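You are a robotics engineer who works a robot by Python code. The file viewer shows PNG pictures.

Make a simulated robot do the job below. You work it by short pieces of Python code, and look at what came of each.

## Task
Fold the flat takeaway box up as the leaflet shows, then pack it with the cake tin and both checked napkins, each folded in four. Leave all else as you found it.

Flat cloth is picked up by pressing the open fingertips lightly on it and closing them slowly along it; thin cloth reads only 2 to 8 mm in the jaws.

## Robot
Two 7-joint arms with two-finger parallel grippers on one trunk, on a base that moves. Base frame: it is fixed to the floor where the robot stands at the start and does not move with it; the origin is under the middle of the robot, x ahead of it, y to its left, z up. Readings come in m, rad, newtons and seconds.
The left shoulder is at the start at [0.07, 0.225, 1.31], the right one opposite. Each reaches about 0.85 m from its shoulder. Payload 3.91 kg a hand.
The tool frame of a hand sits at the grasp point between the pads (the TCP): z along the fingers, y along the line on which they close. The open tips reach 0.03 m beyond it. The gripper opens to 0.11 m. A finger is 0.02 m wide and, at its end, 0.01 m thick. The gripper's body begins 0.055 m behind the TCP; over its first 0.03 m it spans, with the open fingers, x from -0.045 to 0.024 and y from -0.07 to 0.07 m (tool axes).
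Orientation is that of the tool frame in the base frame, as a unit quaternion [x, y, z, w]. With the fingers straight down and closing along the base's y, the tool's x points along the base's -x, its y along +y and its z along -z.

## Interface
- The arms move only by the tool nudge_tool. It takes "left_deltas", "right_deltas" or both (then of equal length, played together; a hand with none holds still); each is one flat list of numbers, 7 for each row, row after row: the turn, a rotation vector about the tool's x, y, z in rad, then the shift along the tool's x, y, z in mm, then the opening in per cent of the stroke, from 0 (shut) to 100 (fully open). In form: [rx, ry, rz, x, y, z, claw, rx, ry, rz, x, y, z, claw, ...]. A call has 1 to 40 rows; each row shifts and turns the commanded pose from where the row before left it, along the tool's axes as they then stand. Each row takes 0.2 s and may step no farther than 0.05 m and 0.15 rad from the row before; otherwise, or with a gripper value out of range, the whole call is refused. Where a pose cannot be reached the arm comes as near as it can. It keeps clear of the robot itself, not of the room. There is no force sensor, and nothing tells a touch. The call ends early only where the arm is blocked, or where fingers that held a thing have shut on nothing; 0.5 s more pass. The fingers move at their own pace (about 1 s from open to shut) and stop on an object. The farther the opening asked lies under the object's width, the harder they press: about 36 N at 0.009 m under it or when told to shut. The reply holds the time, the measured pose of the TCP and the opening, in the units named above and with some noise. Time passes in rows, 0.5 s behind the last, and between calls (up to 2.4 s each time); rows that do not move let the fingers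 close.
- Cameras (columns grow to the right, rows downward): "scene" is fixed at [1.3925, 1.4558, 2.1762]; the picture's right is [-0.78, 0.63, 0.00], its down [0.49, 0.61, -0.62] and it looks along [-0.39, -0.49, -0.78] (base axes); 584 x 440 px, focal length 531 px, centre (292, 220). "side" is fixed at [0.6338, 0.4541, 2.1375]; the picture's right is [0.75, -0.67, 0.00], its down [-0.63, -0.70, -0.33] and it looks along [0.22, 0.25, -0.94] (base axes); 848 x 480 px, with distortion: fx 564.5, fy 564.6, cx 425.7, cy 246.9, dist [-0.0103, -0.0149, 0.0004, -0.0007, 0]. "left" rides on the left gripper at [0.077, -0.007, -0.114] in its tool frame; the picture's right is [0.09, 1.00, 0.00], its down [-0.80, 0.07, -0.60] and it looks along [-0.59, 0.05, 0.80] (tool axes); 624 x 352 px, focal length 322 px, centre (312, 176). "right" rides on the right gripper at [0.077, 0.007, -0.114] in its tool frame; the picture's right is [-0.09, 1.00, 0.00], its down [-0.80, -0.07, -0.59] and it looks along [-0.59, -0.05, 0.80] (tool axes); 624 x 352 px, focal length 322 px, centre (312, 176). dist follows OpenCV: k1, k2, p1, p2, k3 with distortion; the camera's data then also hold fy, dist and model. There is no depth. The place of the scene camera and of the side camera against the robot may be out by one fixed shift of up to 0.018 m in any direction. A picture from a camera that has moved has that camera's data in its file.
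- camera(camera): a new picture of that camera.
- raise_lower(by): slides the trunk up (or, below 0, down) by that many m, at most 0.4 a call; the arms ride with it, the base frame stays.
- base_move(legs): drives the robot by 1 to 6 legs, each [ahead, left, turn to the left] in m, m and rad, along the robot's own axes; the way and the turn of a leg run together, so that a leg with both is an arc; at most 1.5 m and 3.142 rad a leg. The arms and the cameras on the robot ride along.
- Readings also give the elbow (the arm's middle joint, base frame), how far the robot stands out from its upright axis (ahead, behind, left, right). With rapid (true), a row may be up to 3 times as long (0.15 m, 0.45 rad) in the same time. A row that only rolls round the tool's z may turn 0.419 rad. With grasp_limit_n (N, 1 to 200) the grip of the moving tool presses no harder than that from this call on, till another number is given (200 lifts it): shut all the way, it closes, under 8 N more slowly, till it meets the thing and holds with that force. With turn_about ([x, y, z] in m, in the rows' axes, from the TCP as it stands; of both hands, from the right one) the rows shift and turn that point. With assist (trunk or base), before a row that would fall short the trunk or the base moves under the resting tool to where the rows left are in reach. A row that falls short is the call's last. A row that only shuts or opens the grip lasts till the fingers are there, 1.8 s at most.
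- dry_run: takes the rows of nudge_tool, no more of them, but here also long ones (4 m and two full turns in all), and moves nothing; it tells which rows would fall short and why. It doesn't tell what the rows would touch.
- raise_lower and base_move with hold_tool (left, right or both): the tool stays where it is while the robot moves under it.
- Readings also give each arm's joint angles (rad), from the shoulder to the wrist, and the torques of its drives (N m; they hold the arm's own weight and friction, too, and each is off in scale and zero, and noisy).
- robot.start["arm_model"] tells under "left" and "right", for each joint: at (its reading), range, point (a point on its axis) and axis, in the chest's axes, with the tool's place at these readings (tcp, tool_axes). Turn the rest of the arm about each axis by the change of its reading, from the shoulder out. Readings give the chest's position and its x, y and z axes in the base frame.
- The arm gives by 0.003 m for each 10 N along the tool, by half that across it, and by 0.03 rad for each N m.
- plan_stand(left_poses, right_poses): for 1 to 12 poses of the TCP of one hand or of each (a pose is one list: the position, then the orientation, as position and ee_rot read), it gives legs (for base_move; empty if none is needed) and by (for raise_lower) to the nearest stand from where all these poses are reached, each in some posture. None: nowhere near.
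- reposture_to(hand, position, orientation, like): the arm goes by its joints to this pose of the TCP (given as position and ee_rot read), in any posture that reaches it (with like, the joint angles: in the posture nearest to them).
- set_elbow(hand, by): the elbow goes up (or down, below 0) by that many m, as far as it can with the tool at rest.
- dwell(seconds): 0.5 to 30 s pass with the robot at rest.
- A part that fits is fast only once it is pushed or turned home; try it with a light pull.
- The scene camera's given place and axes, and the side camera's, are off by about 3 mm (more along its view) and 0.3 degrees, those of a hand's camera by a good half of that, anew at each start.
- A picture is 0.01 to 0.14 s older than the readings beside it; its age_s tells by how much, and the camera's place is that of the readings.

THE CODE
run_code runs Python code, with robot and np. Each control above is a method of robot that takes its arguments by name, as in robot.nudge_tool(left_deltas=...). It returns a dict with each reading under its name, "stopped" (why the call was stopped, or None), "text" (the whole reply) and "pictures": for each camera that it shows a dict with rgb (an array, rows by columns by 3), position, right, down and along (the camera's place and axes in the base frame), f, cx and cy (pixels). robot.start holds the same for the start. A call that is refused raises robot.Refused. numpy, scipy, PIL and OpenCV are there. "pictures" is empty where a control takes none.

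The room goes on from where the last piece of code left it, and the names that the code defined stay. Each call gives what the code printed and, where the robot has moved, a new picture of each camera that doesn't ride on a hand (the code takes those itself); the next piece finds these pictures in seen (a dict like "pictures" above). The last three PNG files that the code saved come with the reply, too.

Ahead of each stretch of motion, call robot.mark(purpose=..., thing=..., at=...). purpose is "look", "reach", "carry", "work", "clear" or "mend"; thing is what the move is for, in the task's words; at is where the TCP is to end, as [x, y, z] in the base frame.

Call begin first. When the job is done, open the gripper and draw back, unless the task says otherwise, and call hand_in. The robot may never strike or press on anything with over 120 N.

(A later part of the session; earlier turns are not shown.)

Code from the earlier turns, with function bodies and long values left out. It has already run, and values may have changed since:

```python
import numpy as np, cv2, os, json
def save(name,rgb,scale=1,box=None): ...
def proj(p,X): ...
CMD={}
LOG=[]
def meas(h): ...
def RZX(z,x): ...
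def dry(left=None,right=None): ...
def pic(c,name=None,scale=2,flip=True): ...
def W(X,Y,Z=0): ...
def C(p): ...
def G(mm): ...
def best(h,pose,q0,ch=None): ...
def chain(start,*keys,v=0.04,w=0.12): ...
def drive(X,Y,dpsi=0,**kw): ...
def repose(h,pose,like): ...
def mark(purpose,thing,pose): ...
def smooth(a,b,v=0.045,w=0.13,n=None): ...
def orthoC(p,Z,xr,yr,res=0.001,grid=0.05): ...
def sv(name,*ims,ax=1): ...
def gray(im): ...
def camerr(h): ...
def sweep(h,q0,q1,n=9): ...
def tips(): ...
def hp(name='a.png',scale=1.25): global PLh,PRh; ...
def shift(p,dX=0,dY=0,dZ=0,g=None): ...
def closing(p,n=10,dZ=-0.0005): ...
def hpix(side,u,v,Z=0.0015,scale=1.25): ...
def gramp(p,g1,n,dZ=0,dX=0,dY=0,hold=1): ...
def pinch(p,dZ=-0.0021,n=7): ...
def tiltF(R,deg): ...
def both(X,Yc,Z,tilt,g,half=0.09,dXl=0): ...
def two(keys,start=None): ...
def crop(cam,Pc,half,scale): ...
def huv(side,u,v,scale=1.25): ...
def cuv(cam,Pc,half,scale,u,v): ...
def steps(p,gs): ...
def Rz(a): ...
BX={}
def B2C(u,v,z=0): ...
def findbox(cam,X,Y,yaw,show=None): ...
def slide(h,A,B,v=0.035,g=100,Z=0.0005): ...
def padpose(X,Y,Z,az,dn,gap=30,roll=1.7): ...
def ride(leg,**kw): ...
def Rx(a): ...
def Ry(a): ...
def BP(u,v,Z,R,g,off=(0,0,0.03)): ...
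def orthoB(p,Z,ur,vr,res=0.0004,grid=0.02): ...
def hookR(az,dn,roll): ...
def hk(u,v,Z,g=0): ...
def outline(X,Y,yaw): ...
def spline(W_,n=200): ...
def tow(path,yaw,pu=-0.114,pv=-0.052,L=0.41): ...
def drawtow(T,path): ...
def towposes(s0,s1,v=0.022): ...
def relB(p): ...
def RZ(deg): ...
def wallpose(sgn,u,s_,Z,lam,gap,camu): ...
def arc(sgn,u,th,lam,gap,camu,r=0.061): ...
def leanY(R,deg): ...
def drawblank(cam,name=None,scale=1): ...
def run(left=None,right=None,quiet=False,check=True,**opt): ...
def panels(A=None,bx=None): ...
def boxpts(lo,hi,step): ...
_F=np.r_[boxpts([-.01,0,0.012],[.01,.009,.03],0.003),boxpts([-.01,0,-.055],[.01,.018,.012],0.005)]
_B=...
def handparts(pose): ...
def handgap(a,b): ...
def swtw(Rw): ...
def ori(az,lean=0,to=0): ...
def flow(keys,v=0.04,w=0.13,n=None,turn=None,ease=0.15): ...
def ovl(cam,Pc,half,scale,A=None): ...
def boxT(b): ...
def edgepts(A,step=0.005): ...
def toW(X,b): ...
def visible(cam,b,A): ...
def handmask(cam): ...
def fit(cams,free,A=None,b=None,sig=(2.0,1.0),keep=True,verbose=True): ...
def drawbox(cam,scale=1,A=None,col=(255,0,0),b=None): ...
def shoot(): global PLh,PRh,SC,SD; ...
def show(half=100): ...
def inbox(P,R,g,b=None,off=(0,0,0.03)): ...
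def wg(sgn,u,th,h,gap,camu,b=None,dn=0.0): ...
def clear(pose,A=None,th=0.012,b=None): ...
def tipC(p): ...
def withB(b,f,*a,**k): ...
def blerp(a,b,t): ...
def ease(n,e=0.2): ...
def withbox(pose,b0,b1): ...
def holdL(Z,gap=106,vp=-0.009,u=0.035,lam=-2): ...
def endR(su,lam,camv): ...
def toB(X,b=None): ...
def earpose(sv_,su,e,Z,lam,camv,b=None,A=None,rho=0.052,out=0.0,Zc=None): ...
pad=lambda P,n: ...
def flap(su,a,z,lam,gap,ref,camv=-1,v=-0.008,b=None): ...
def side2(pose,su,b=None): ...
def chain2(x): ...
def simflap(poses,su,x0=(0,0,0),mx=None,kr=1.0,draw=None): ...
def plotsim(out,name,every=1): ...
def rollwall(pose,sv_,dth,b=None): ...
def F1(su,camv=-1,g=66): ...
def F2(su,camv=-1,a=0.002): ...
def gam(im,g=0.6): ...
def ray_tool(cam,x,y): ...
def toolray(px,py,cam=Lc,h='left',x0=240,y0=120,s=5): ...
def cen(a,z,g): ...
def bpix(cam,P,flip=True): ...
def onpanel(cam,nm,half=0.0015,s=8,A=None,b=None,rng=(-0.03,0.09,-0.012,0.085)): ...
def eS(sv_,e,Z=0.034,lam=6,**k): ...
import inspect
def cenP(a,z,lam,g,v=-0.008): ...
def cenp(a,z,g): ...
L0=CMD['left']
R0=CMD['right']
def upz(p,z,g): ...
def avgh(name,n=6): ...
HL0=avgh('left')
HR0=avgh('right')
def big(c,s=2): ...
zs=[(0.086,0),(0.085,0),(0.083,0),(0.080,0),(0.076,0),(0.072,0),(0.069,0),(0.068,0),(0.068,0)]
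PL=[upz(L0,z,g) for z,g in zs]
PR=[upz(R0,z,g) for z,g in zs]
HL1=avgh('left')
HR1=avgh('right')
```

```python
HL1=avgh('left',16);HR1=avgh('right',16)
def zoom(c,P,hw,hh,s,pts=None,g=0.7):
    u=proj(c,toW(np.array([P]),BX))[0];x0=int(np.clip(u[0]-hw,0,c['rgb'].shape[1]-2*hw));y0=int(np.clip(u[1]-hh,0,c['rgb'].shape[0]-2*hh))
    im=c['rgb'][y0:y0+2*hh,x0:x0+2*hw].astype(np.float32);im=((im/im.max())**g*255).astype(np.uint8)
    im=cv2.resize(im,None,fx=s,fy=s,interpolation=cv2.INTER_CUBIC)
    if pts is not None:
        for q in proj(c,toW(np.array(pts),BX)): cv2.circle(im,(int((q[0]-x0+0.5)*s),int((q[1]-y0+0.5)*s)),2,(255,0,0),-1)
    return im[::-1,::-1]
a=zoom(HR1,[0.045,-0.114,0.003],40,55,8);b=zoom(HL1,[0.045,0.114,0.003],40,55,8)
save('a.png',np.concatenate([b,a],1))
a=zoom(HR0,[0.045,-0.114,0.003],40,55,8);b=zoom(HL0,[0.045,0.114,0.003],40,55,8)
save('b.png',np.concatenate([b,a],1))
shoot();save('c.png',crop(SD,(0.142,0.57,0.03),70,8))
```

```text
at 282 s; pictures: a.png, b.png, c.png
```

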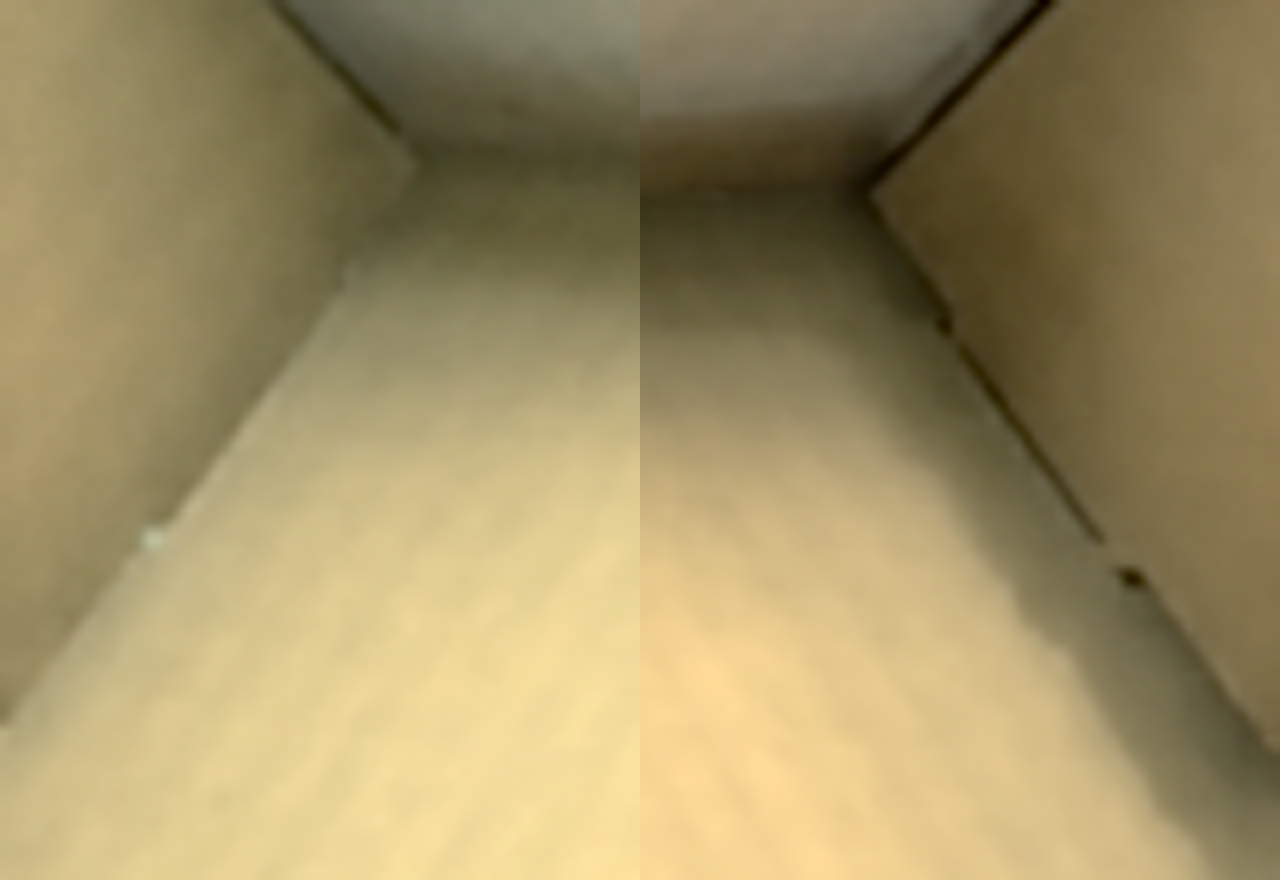

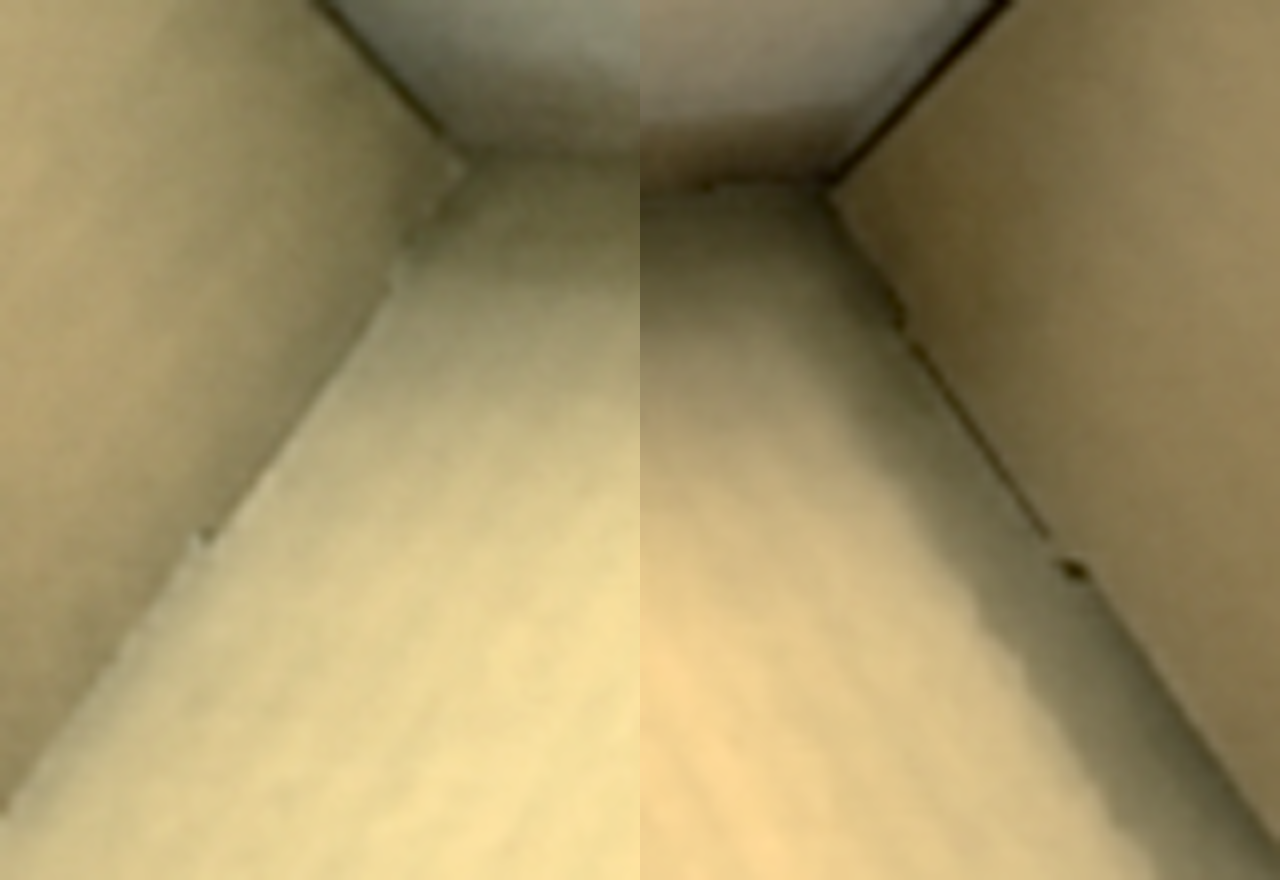

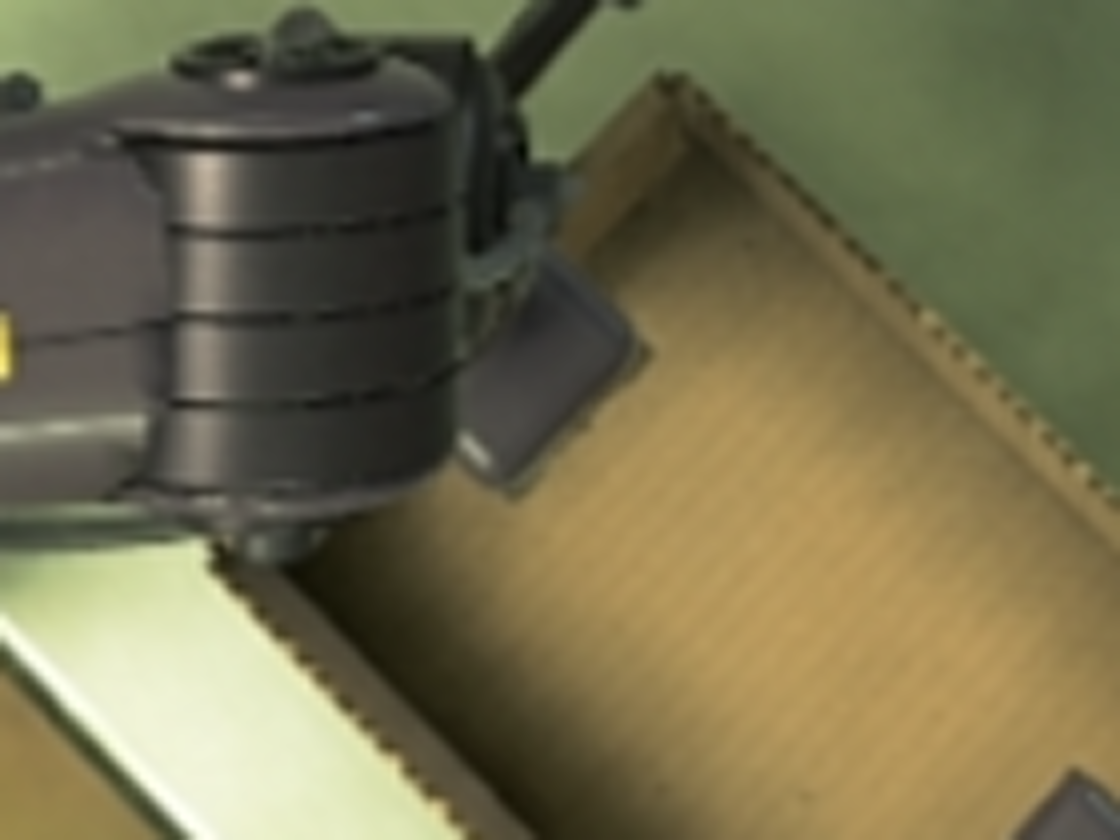

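```python
zs=[(0.066,0),(0.064,0),(0.063,0)]
PL=[upz(L0,z,g) for z,g in zs];PR=[upz(R0,z,g) for z,g in zs]
mark('work','takeaway box: press both end walls down',PR[-1])
r=run(PL,PR)
for h in('left','right'):
    p,R=meas(h);print(h,C(p+R[:,2]*0.03).round(4))
HL2=avgh('left',12);HR2=avgh('right',12)
a=zoom(HR2,[0.045,-0.114,0.003],40,55,8);b=zoom(HL2,[0.045,0.114,0.003],40,55,8)
save('a.png',np.concatenate([b,a],1))
# the tin, in the side camera
shoot()
save('b.png',cv2.resize(SD['rgb'][0:120,170:340],None,fx=7,fy=7,interpolation=cv2.INTER_CUBIC))
```

```text
left [0.5937 0.6167 0.9875] err [-0.5  0.8 14.5] ang 0.008 gap 0.0 q [1.642, 0.178, -2.018, 0.963, -1.243, 0.302, -0.761] tq [4.14, -2.31, 1.18, 0.39, 1.19, -0.12, 0.07]
right [0.6156 0.3763 0.9855] err [-1.4 -0.7 12.5] ang 0.012 gap 0.0 q [1.714, 0.22, -2.164, 1.056, -1.124, 0.389, -0.684] tq [11.05, -2.19, 2.89, -0.84, -0.05, -0.26, -0.21]
t 282.6 base [0.0017, 0.4525, 0.095] chest z 1.3164 out [0.71, 0.26, 0.34, 0.36]
left [0.1495 0.6052 0.0775]
right [0.1488 0.3642 0.0755]
at 283 s; pictures: scene, side, a.png, b.png
```

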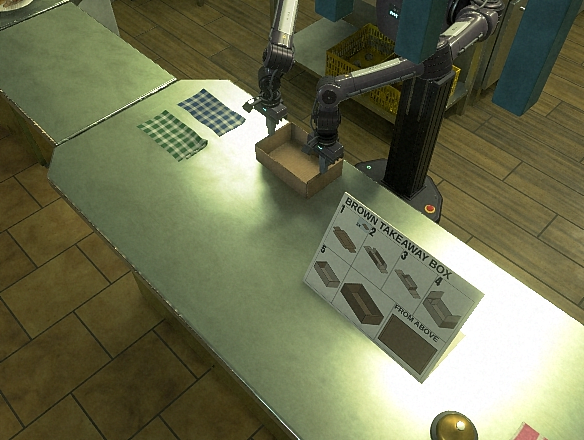

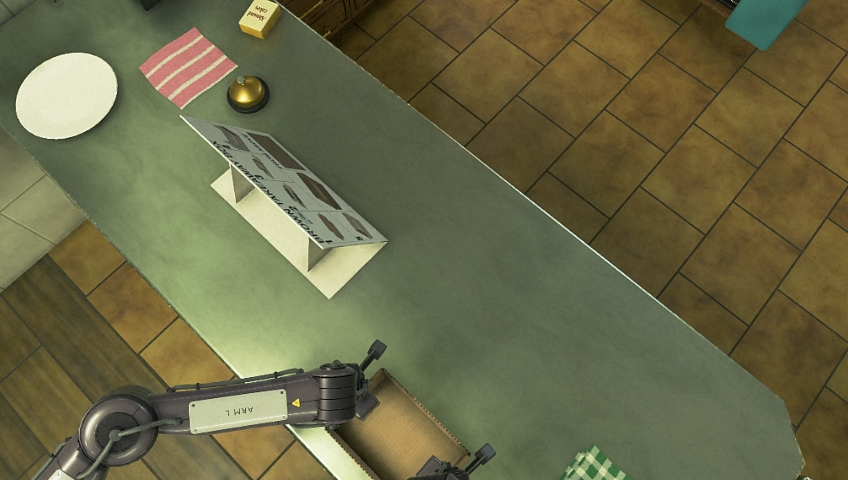

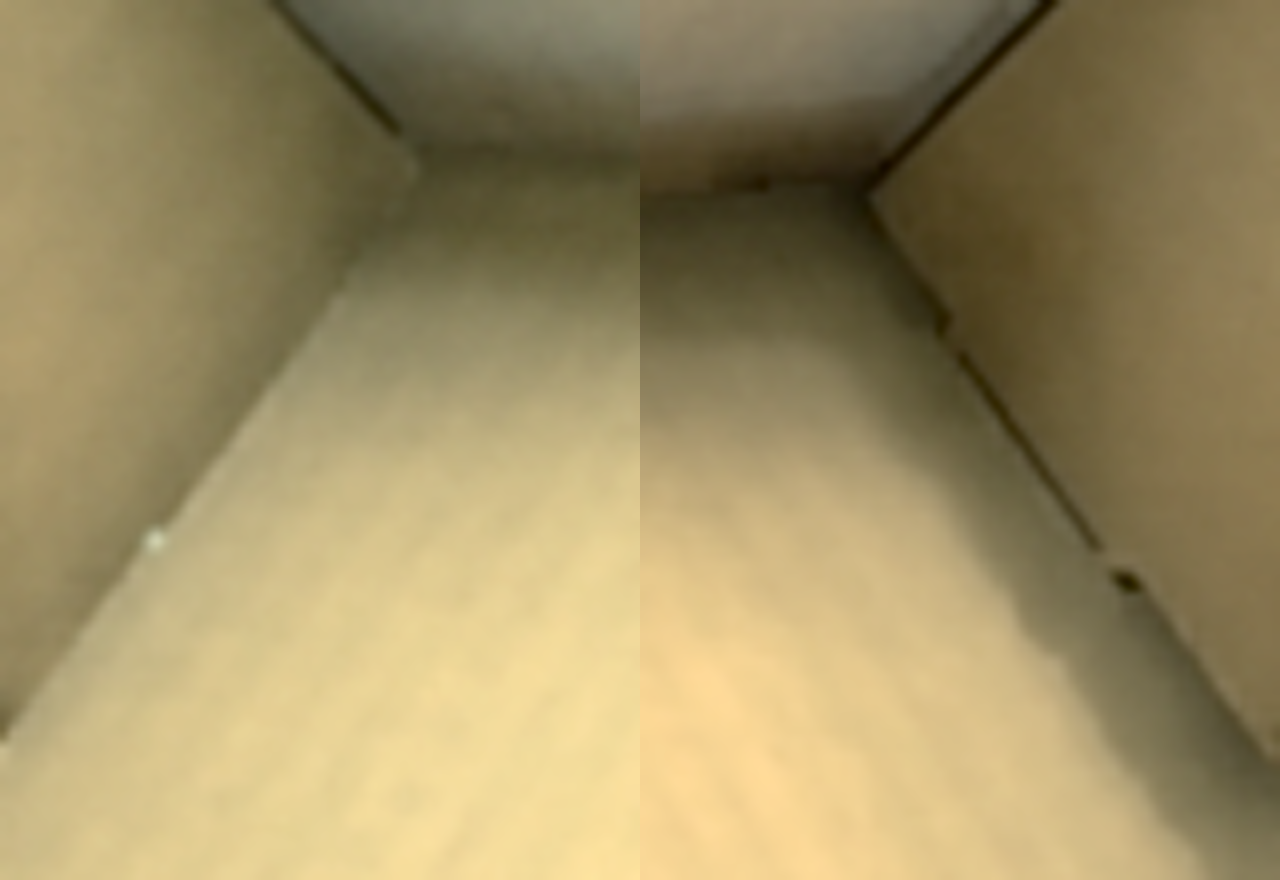

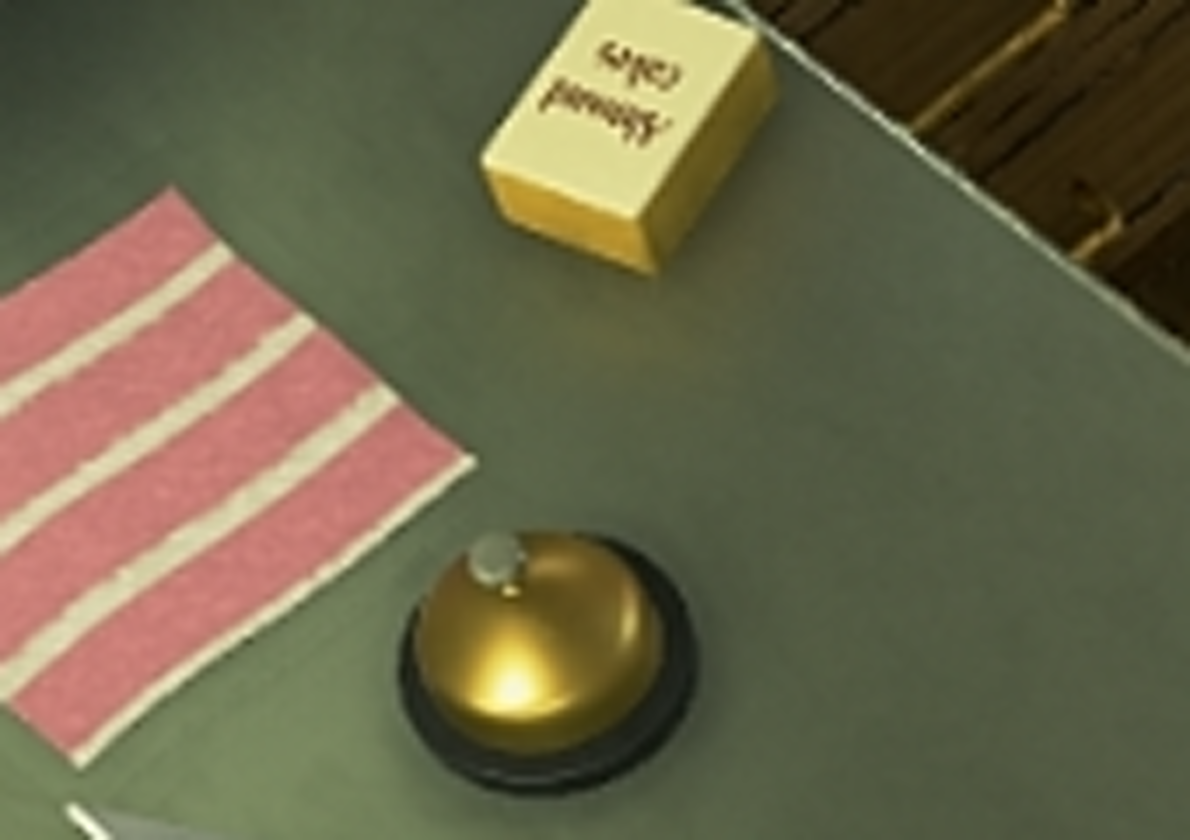

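```python
def rect(c,su,u=0.1135,s=12000,v0=-0.0,v1=0.082,z0=-0.008,z1=0.014):
    v=np.arange(v0,v1,1/s);z=np.arange(z1,z0,-1/s);V,Z=np.meshgrid(v,z)
    P=np.c_[V.ravel(),np.full(V.size,su*u),Z.ravel()];q=proj(c,toW(P,BX)).astype(np.float32)
    im=cv2.remap(c['rgb'].astype(np.float32),q[:,0].reshape(V.shape),q[:,1].reshape(V.shape),cv2.INTER_CUBIC)
    g=im.mean(2);g=g/ (cv2.GaussianBlur(g,(0,0),60)+1);g=np.clip((g-0.55)/0.8,0,1)*255
    im=np.dstack([g]*3).astype(np.uint8)
    for zz in np.arange(-0.006,0.014,0.002): cv2.line(im,(0,int((z1-zz)*s)),(12 if abs(zz)>1e-6 else 40,int((z1-zz)*s)),(255,0,0),1)
    return im
save('a.png',np.concatenate([rect(HL2,1),rect(HR2,-1),rect(HL0,1),rect(HR0,-1)],0))
```

```text
at 283 s; pictures: a.png
```

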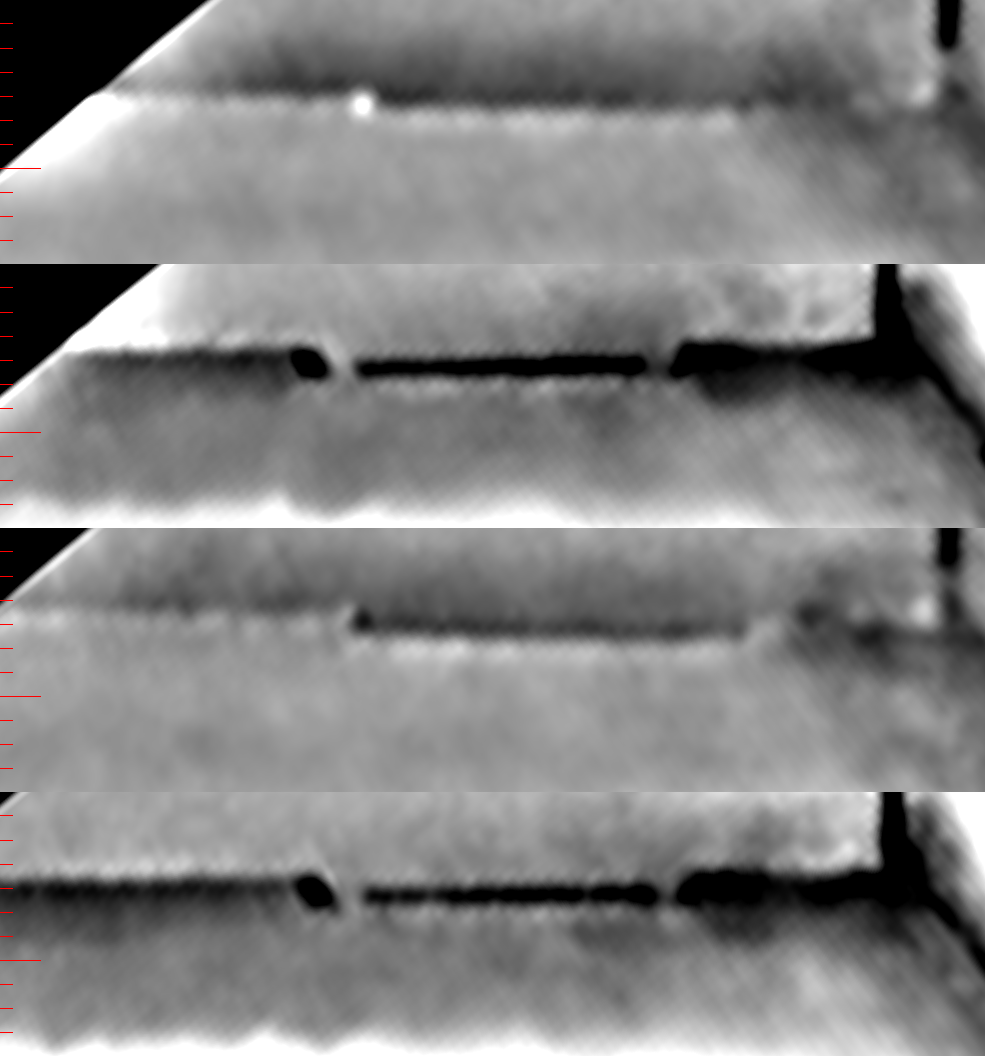

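```python
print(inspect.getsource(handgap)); print(_B.min(0),_B.max(0),_F.min(0),_F.max(0))
print(type(LOG),len(LOG)); print(str(LOG[3])[:600])
Lm=(meas('left')[0],meas('left')[1],0.0)
def pushp(u,z,lam,v=0.0): return inbox([v,u,z],endR(1,lam,-1),0)
for lam in (35,40,45,50):
  for v in (-0.008,0.02):
    p=pushp(-0.107,0.022,lam,v)
    A_=handparts(p);B_=handparts(Lm)
    from scipy.spatial import cKDTree
    d=cKDTree(np.concatenate(list(B_.values()))).query(np.concatenate(list(A_.values())))[0].min()
    print(lam,v,round(d,3),round(float(handgap(Lm,p)),3),clear(p,th=0.02))
```

```text
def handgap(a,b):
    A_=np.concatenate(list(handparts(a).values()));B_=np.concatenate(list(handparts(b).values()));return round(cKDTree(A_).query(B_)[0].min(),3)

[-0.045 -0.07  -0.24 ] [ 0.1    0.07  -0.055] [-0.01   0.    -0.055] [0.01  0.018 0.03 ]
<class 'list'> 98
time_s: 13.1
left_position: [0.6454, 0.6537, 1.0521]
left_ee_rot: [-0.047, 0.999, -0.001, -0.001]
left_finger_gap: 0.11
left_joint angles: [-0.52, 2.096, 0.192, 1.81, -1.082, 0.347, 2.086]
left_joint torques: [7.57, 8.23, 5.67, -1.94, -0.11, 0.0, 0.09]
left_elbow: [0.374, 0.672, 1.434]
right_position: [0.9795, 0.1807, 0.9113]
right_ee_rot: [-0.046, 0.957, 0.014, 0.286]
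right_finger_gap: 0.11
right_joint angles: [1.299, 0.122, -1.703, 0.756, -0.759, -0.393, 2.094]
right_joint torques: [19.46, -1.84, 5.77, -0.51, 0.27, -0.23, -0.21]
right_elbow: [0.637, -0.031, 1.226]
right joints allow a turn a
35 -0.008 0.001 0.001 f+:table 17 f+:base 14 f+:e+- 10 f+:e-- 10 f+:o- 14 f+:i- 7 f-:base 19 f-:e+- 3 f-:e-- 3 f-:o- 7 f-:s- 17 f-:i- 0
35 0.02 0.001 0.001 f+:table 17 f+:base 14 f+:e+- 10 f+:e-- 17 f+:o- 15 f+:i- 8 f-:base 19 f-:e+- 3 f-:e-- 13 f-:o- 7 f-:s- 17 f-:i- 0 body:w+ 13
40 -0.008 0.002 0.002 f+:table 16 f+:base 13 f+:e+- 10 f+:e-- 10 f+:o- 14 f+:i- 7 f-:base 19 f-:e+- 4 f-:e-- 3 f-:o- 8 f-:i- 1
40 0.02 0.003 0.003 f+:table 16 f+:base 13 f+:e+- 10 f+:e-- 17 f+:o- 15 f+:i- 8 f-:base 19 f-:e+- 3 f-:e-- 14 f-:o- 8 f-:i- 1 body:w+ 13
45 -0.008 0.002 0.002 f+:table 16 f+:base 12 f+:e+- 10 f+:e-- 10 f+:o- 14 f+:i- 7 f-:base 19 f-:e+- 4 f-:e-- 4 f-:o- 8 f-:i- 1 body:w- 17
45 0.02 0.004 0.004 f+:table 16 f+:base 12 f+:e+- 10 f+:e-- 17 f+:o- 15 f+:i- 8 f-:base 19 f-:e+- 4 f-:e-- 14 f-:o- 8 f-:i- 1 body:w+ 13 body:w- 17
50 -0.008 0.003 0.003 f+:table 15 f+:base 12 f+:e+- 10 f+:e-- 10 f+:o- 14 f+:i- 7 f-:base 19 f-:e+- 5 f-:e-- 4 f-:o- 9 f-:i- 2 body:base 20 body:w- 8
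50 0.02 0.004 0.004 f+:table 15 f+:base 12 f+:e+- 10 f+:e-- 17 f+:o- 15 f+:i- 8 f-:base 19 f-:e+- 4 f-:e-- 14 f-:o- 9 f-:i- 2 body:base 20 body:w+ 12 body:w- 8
at 283 s; pictures: none, as the robot has not moved
```

```python
def pushq(u,z,lam,v=0.0,tw=90):
    l=np.radians(lam);t=np.radians(tw)
    return inbox([v,u,z],RZX(np.array([0,-np.sin(l),-np.cos(l)]),[-np.cos(t),np.sin(t),0]),0)
for z_ in np.unique(_B[:,2].round(3))[::2]:
    m=abs(_B[:,2]-z_)<1e-3;print(z_,_B[m,:2].min(0).round(3),_B[m,:2].max(0).round(3))
for lam in (35,40,45,50):
    p=pushq(-0.105,0.018,lam)
    print(lam,float(handgap(Lm,p)),clear(p,th=0.02))
print(LOG[8][:900])
```

```text
-0.24 [-0.04 -0.04] [0.04 0.04]
-0.211 [-0.04 -0.04] [0.04 0.04]
-0.182 [-0.04 -0.04] [0.04 0.04]
-0.153 [-0.04 -0.04] [0.04 0.04]
-0.135 [ 0.055 -0.025] [0.1   0.025]
-0.124 [-0.04 -0.04] [0.04 0.04]
-0.111 [ 0.055 -0.025] [0.1   0.025]
-0.103 [-0.045 -0.07 ] [0.1  0.07]
-0.095 [-0.045 -0.07 ] [0.1  0.07]
-0.086 [-0.045 -0.07 ] [0.024 0.07 ]
-0.071 [-0.045 -0.07 ] [0.024 0.07 ]
-0.055 [-0.045 -0.07 ] [0.024 0.07 ]
35 0.004 f+:table 12 f+:base 9 f+:e+- 4 f+:e-- 5 f+:o- 8 f+:i- 1 f-:table 12 f-:base 9 f-:e+- 5 f-:e-- 4 f-:o- 8 f-:i- 1 body:w+ 9 body:w- 9
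40 0.009 f+:table 12 f+:base 8 f+:e+- 4 f+:e-- 6 f+:o- 9 f+:i- 2 f-:table 12 f-:base 8 f-:e+- 6 f-:e-- 4 f-:o- 9 f-:i- 2 body:w+ 9 body:w- 9
45 0.02 f+:table 11 f+:base 8 f+:e+- 5 f+:e-- 6 f+:o- 9 f+:i- 2 f-:table 11 f-:base 8 f-:e+- 6 f-:e-- 5 f-:o- 9 f-:i- 2 body:w+ 9 body:w- 9
50 0.032 f+:table 10 f+:base 7 f+:e+- 6 f+:e-- 7 f+:o- 10 f+:i- 3 f-:table 10 f-:base 7 f-:e+- 7 f-:e-- 6 f-:o- 10 f-:i- 3 body:base 19 body:w+ 8 body:w- 8
time_s: 30.1
left_position: [0.7966, 0.18, 0.9113]
left_ee_rot: [0.674, 0.739, 0.0, 0.001]
left_finger_gap: 0.0553
left_joint angles: [1.55, -0.164, -2.129, 0.941, -1.091, 0.293, 1.182]
left_joint torques: [11.96, -1.09, 3.96, -1.15, -0.2, 0.03, 0.06]
left_elbow: [0.603, 0.369, 1.294]
right_position: [0.8115, -0.0021, 0.9111]
right_ee_rot: [0.74, -0.672, -0.001, -0.001]
right_finger_gap: 0.0542
right_joint angles: [1.473, 0.653, -1.868, 1.368, -1.203, -0.009, 0.726]
right_joint torques: [18.63, -1.16, 8.32, -0.98, -0.2, -0.27, -0.2]
right_elbow: [0.611, -0.184, 1.281]
left joints allow a turn about the tool's z of: [4.538, -2.269]
right joints allow a turn about the tool's z of: [2.443, -4.014]
trunk travel left (down, up): [-0.805, 0.135]
robot x, y, heading: [0.2561, 0.175, 0.097]
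stands out: [0.59, 0.26, 0.29, 0.47]
chest position: [0.263, 0.1749, 1.311]
chest axes: [[0.9954, 0.0955,
at 283 s; pictures: none, as the robot has not moved
```

```python
K=[CMD['right'],pushp(0.118,0.090,0,-0.008),pushp(0.04,0.114,28,-0.006),pushp(-0.035,0.097,52,-0.004),pushp(-0.078,0.060,59,-0.004),pushp(-0.101,0.040,60,-0.004)]
Pe=flow(K,v=0.03)
for p in Pe: print(tipC(p),float(handgap(Lm,p)),clear(p,th=0.02))
Pp=[pushp(u,z,60,-0.004) for u,z in((-0.106,0.039),(-0.110,0.038),(-0.113,0.037),(-0.1145,0.0365))]
print(float(handgap(Lm,Pp[-1])),clear(Pp[-1],th=0.02))
print(dry(None,Pe+Pp))
```

```text
[150. 365.  75.] 0.101 f+:e++ 3 f+:e-+ -0 f+:o+ 0 f+:s+ 0 f+:i+ 2 f-:e++ 3 f-:e-+ -0 f-:o+ 3 f-:s+ 0 f-:i+ 0
[150. 367.  92.] 0.099 f+:e++ 17 f+:e-+ 16 f+:o+ 17 f+:s+ 17 f+:i+ 17 f-:e++ 17 f-:e-+ 16 f-:o+ 18 f-:s+ 17 f-:i+ 17
[150. 377. 101.] 0.094 
[149. 397. 108.] 0.086 
[149. 419. 112.] 0.078 
[148. 441. 114.] 0.071 
[148. 461. 113.] 0.064 
[147. 481. 109.] 0.058 
[146. 501. 103.] 0.049 
[146. 521.  96.] 0.039 
[146. 541.  81.] 0.027 
[146. 561.  61.] 0.012 
[146. 577.  47.] 0.01 f-:e+- 19 f-:e-- 19 f-:i- 17 body:w- 13
[146. 585.  40.] 0.012 f+:e+- 16 f+:e-- 16 f+:i- 13 f-:e+- 11 f-:e-- 11 f-:o- 16 f-:i- 9 body:base 19 body:w- 6
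0.008 f+:e+- 2 f+:e-- 2 f+:o- 7 f+:i- -0 f-:e+- -1 f-:e-- -1 f-:o- 2 f-:s- 13 f-:i- -1 body:table 18 body:base 15 body:w- 3
every row is in reach
at 283 s; pictures: scene, side
```

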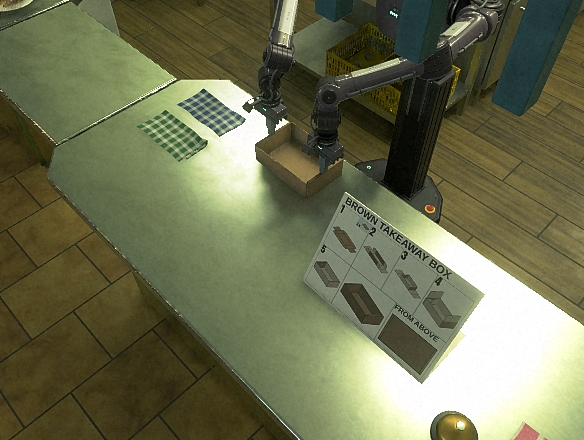

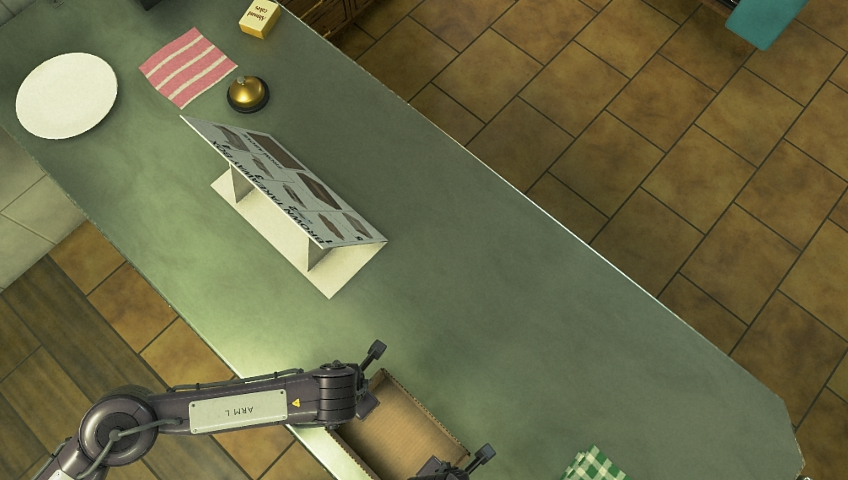

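```python
import re
LT=cKDTree(np.concatenate(list(handparts(Lm).values())))
def bodyclear(p):
    X=handparts(p)['body'];Y=toB(X);dm=1
    for nm,(o,a1,l1,a2,lo,hi) in panels().items():
        D=Y-o;a=D@a1;b_=D@a2;c=D@np.cross(a1,a2)
        dm=min(dm,np.sqrt((a-np.clip(a,0,l1))**2+(b_-np.clip(b_,lo,hi))**2+c**2).min()-0.0015)
    return dm
res=[]
for lam in (45,50,55,60,65,70):
  for tw in (-90,-60,-30,-15,0,30,60,90):
    for z in (0.02,0.03,0.04,0.05):
      for v in (-0.02,0,0.02):
        p=pushq(-0.112,z,lam,v,tw);g=LT.query(np.concatenate(list(handparts(p).values())))[0].min();b=bodyclear(p)
        res.append((min(g,b*1.3),lam,tw,z,v,g,b))
res.sort(reverse=True)
for x in res[:16]: print(np.round(x,3))
```

```text
[1.3e-02 5.5e+01 9.0e+01 5.0e-02 0.0e+00 1.3e-02 1.0e-02]
[1.2e-02 6.0e+01 9.0e+01 5.0e-02 0.0e+00 1.4e-02 9.0e-03]
[1.2e-02 5.5e+01 9.0e+01 4.0e-02 0.0e+00 2.1e-02 9.0e-03]
[1.1e-02 5.0e+01 9.0e+01 3.0e-02 0.0e+00 1.8e-02 9.0e-03]
[1.1e-02 6.5e+01 9.0e+01 5.0e-02 0.0e+00 1.5e-02 9.0e-03]
[1.1e-02 4.5e+01 9.0e+01 2.0e-02 0.0e+00 1.4e-02 9.0e-03]
[1.1e-02 6.0e+01 9.0e+01 4.0e-02 0.0e+00 2.3e-02 9.0e-03]
[1.1e-02 5.5e+01 9.0e+01 3.0e-02 0.0e+00 2.9e-02 8.0e-03]
[1.1e-02 5.0e+01 9.0e+01 2.0e-02 0.0e+00 2.6e-02 8.0e-03]
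[ 1.0e-02  6.5e+01 -9.0e+01  5.0e-02  0.0e+00  1.1e-02  8.0e-03]
[1.e-02 5.e+01 9.e+01 4.e-02 0.e+00 1.e-02 9.e-03]
[ 1.0e-02  7.0e+01 -9.0e+01  5.0e-02  0.0e+00  1.6e-02  8.0e-03]
[ 1.0e-02  6.5e+01 -9.0e+01  4.0e-02  0.0e+00  1.1e-02  8.0e-03]
[ 1.0e-02  6.5e+01 -9.0e+01  3.0e-02  0.0e+00  1.1e-02  7.0e-03]
[ 9.0e-03  6.5e+01 -9.0e+01  2.0e-02  0.0e+00  1.1e-02  7.0e-03]
[ 9.e-03  6.e+01 -6.e+01  4.e-02  0.e+00  9.e-03  8.e-03]
at 283 s; pictures: none, as the robot has not moved
```

```python
def handparts(pose):
    p,R,g=pose;h=g*0.00055;B=_B.copy();w=max(0.056,min(0.07,h+0.018));B[:,1]=np.clip(B[:,1],-w,w)
    loc={'f+':_F+[0,h,0],'f-':_F*[1,-1,1]-[0,h,0],'body':B}
    return {k:C(p+v@R.T) for k,v in loc.items()}
c0=np.array([0.15,0.605,0.17]);s=12;half=36
im=crop(SC,tuple(c0),half,s).copy();u0=proj(SC,np.array([W(*c0)]))[0]
p,R=meas('left')
cs=np.array([[x,y,z] for x in(-0.045,0.024) for y in(-0.056,0.056) for z in(-0.055,-0.085,-0.103)])
for q in proj(SC,p+cs@R.T): cv2.circle(im,(int((q[0]-u0[0])*s+im.shape[1]/2),int((q[1]-u0[1])*s+im.shape[0]/2)),4,(255,0,0),-1)
save('a.png',im)
K=[CMD['right'],pushp(0.118,0.090,0,-0.008),pushp(0.04,0.110,26,-0.004),pushp(-0.030,0.090,48,0.002),pushp(-0.075,0.052,53,0.004),pushp(-0.100,0.030,53,0.004)]
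Pe=flow(K,v=0.03)
for p in Pe: print(tipC(p),float(handgap(Lm,p)),round(bodyclear(p),3))
Pp=[pushp(u,z,53,0.004) for u,z in((-0.105,0.028),(-0.109,0.027),(-0.112,0.026),(-0.1135,0.0255))]
print(float(handgap(Lm,Pp[-1])),clear(Pp[-1],th=0.02))
print(dry(None,Pe+Pp))
```

```text
[150. 365.  75.] 0.129 0.084
[150. 367.  92.] 0.127 0.101
[150. 378.  99.] 0.121 0.108
[149. 398. 105.] 0.112 0.108
[147. 422. 109.] 0.102 0.099
[146. 444. 110.] 0.093 0.087
[144. 463. 108.] 0.085 0.074
[143. 483. 102.] 0.073 0.06
[141. 503.  95.] 0.063 0.051
[139. 522.  85.] 0.055 0.039
[139. 542.  69.] 0.04 0.031
[138. 561.  51.] 0.028 0.029
[138. 577.  36.] 0.028 0.016
[138. 584.  30.] 0.027 0.01
0.023 f+:table 18 f+:base 15 f+:e+- 3 f+:e-- 3 f+:o- 8 f+:i- 1 f-:e+- -1 f-:e-- -1 f-:o- 3 f-:i- -1 body:w- 6
every row is in reach
at 283 s; pictures: scene, side, a.png
```

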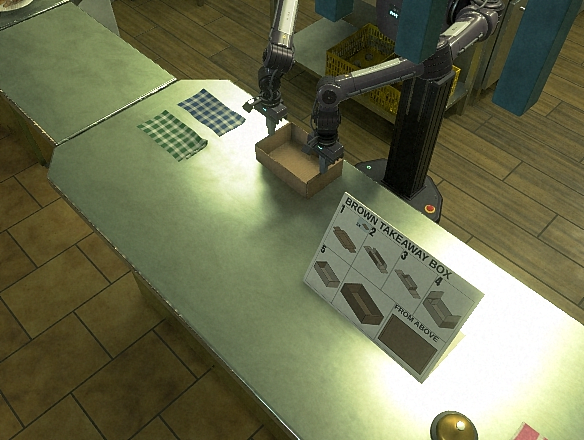

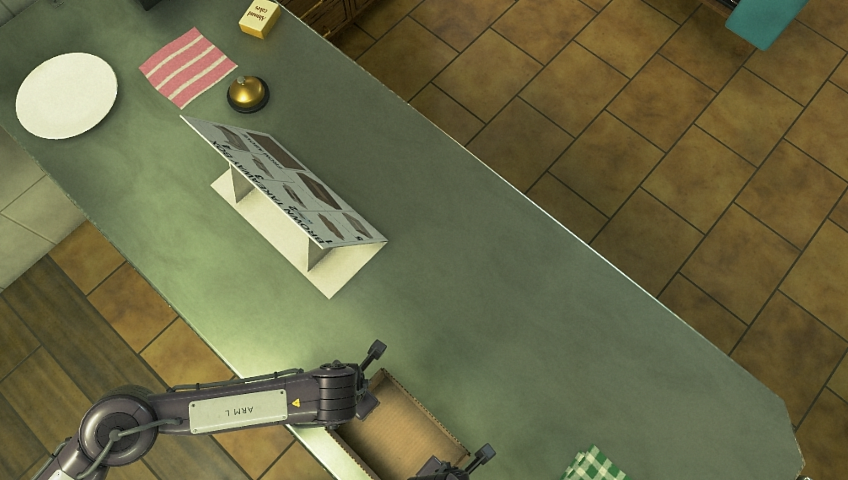

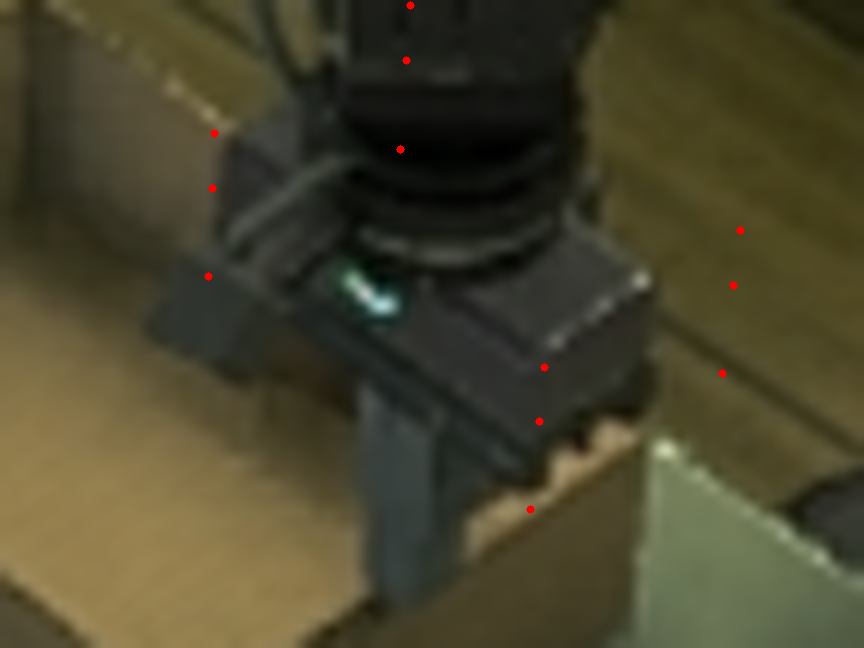

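```python
K=[CMD['right'],pushp(0.118,0.090,0,-0.008),pushp(0.04,0.110,26,-0.002),pushp(-0.030,0.090,47,0.005),pushp(-0.075,0.052,51,0.008),pushp(-0.101,0.031,51,0.008)]
Pe=flow(K,v=0.03)
Pp=[pushp(u,z,51,0.008) for u,z in((-0.105,0.030),(-0.109,0.029),(-0.112,0.028),(-0.1135,0.0275))]
print(min(float(handgap(Lm,p)) for p in Pe+Pp),min(bodyclear(p) for p in Pe+Pp))
mark('work','takeaway box: press the first inner wall out while its top is held down',Pp[-1])
r=run(None,Pe+Pp)
for h in('left','right'):
    p,R=meas(h);print(h,C(p+R[:,2]*0.03).round(4))
HL3=avgh('left',12);HR3=avgh('right',12)
save('a.png',big(HR3))
save('b.png',np.concatenate([rect(HL0,1),rect(HL2,1),rect(HL3,1)],0))
save('c.png',np.concatenate([rect(HR3,-1,v0=-0.082,v1=0),rect(HR3,-1)],0))
```

```text
0.019 0.011320704276694597
left [0.5939 0.6167 0.9875] err [-0.3  0.8 14.5] ang 0.003 gap 0.0 q [1.646, 0.182, -2.016, 0.97, -1.246, 0.3, -0.757] tq [4.51, -2.56, 1.43, -0.05, 1.94, -0.36, 0.09]
right [0.5793 0.5814 0.9281] err [-2.1 -2.8  1.7] ang 0.002 gap 0.0 q [1.255, 0.223, -1.77, 0.934, -0.527, 0.55, -0.691] tq [21.91, -3.43, 8.63, 0.17, 1.36, 0.14, -0.11]
t 286.3 base [0.0017, 0.4525, 0.095] chest z 1.3161 out [0.71, 0.26, 0.34, 0.35]
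left [0.1495 0.6053 0.0775]
right [0.1316 0.5949 0.0292]
at 286 s; pictures: scene, side, a.png, b.png, c.png
```

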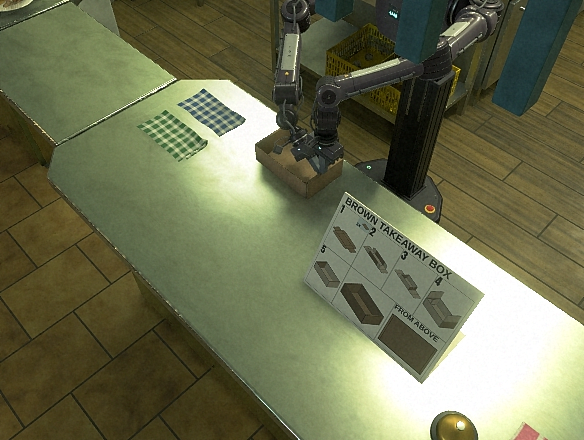

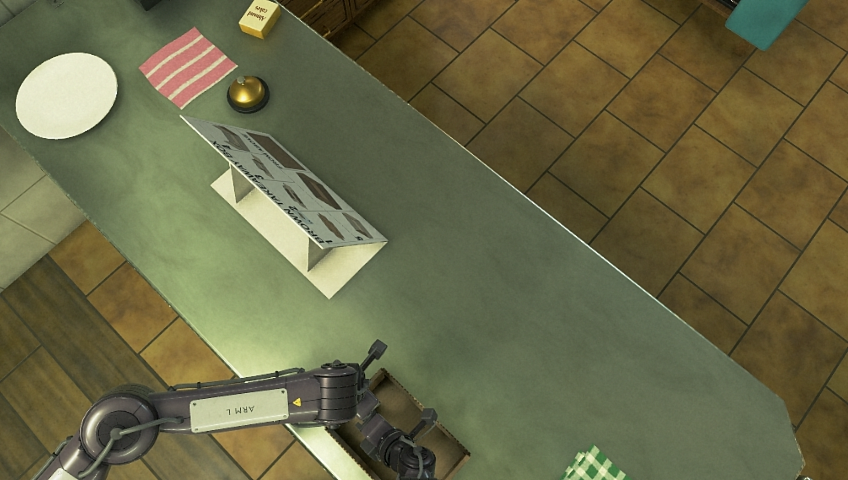

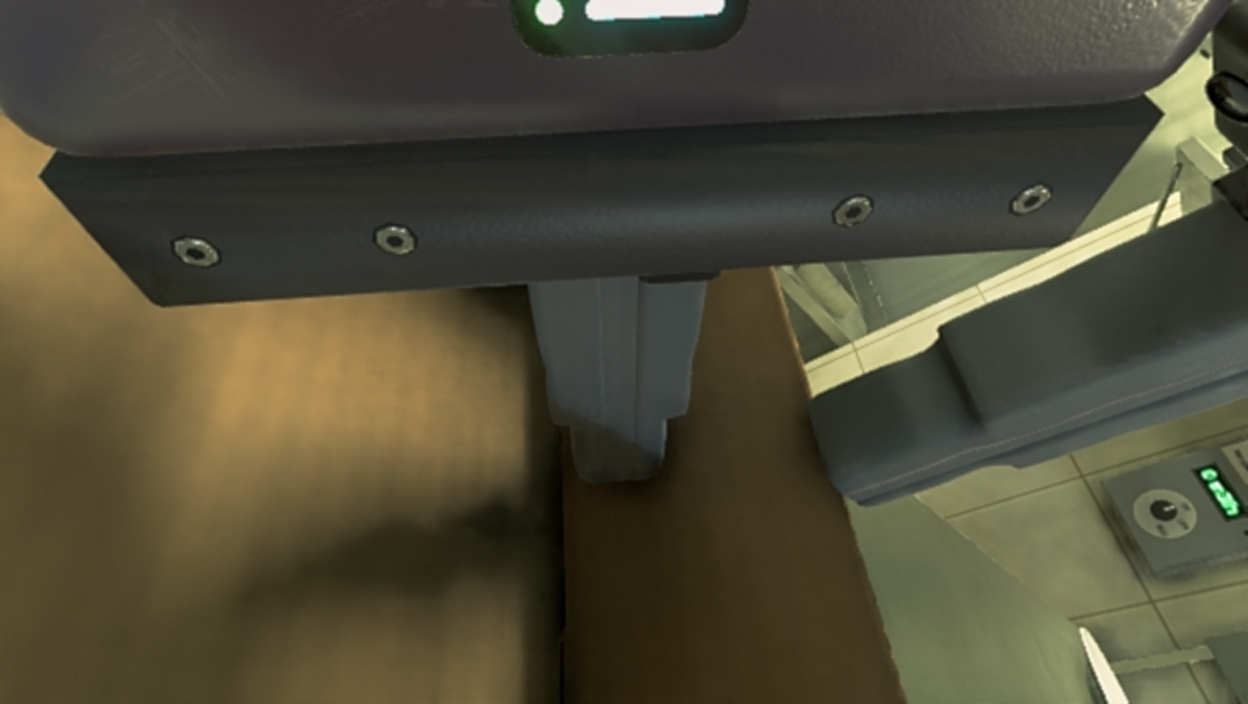

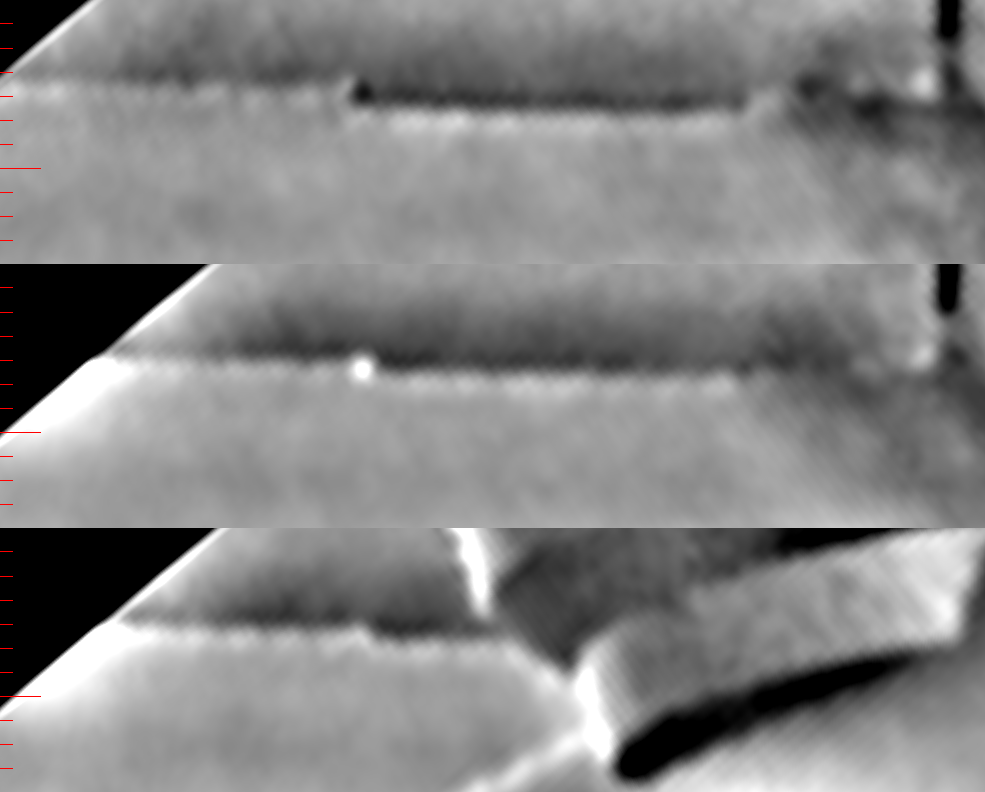

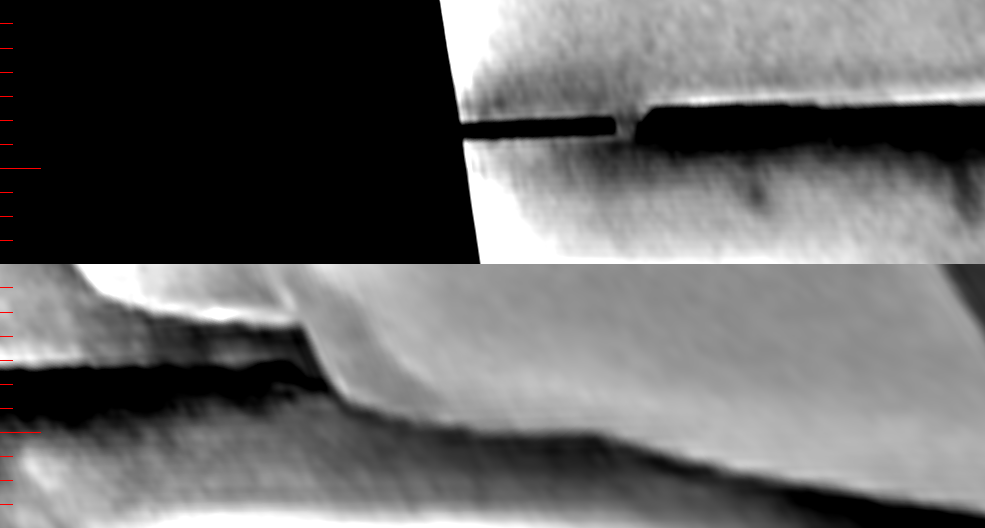

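```python
def avgf(name,n=24):
    P=[pic(name) for _ in range(n)];c=dict(P[0]);c['rgb']=np.mean([p['rgb'].astype(np.float32) for p in P],0);return c
HR3=avgf('right',30)
im=HR3['rgb'][::-1,::-1][200:352,235:325];im=np.clip(im/70,0,1)**0.8*255
save('a.png',cv2.resize(im.astype(np.uint8),None,fx=8,fy=8,interpolation=cv2.INTER_CUBIC))
def rect2(c,su,u=0.1145,s=20000,v0=-0.05,v1=0.0,z0=-0.006,z1=0.012,top=60):
    v=np.arange(v0,v1,1/s);z=np.arange(z1,z0,-1/s);V,Z=np.meshgrid(v,z)
    P=np.c_[V.ravel(),np.full(V.size,su*u),Z.ravel()];q=proj(c,toW(P,BX)).astype(np.float32)
    im=cv2.remap(c['rgb'].astype(np.float32),q[:,0].reshape(V.shape),q[:,1].reshape(V.shape),cv2.INTER_CUBIC)
    im=(np.clip(im/top,0,1)**0.8*255).astype(np.uint8)
    for zz in np.arange(-0.006,0.012,0.001): cv2.line(im,(0,int((z1-zz)*s)),(12 if abs(zz)>1e-6 else 40,int((z1-zz)*s)),(255,0,0),1)
    return im
save('b.png',rect2(HR3,-1))
print(toB(C(HR3['position'][None])))
```

```text
[[-0.06718167  0.00526107  0.1145    ]]
at 286 s; pictures: a.png, b.png
```

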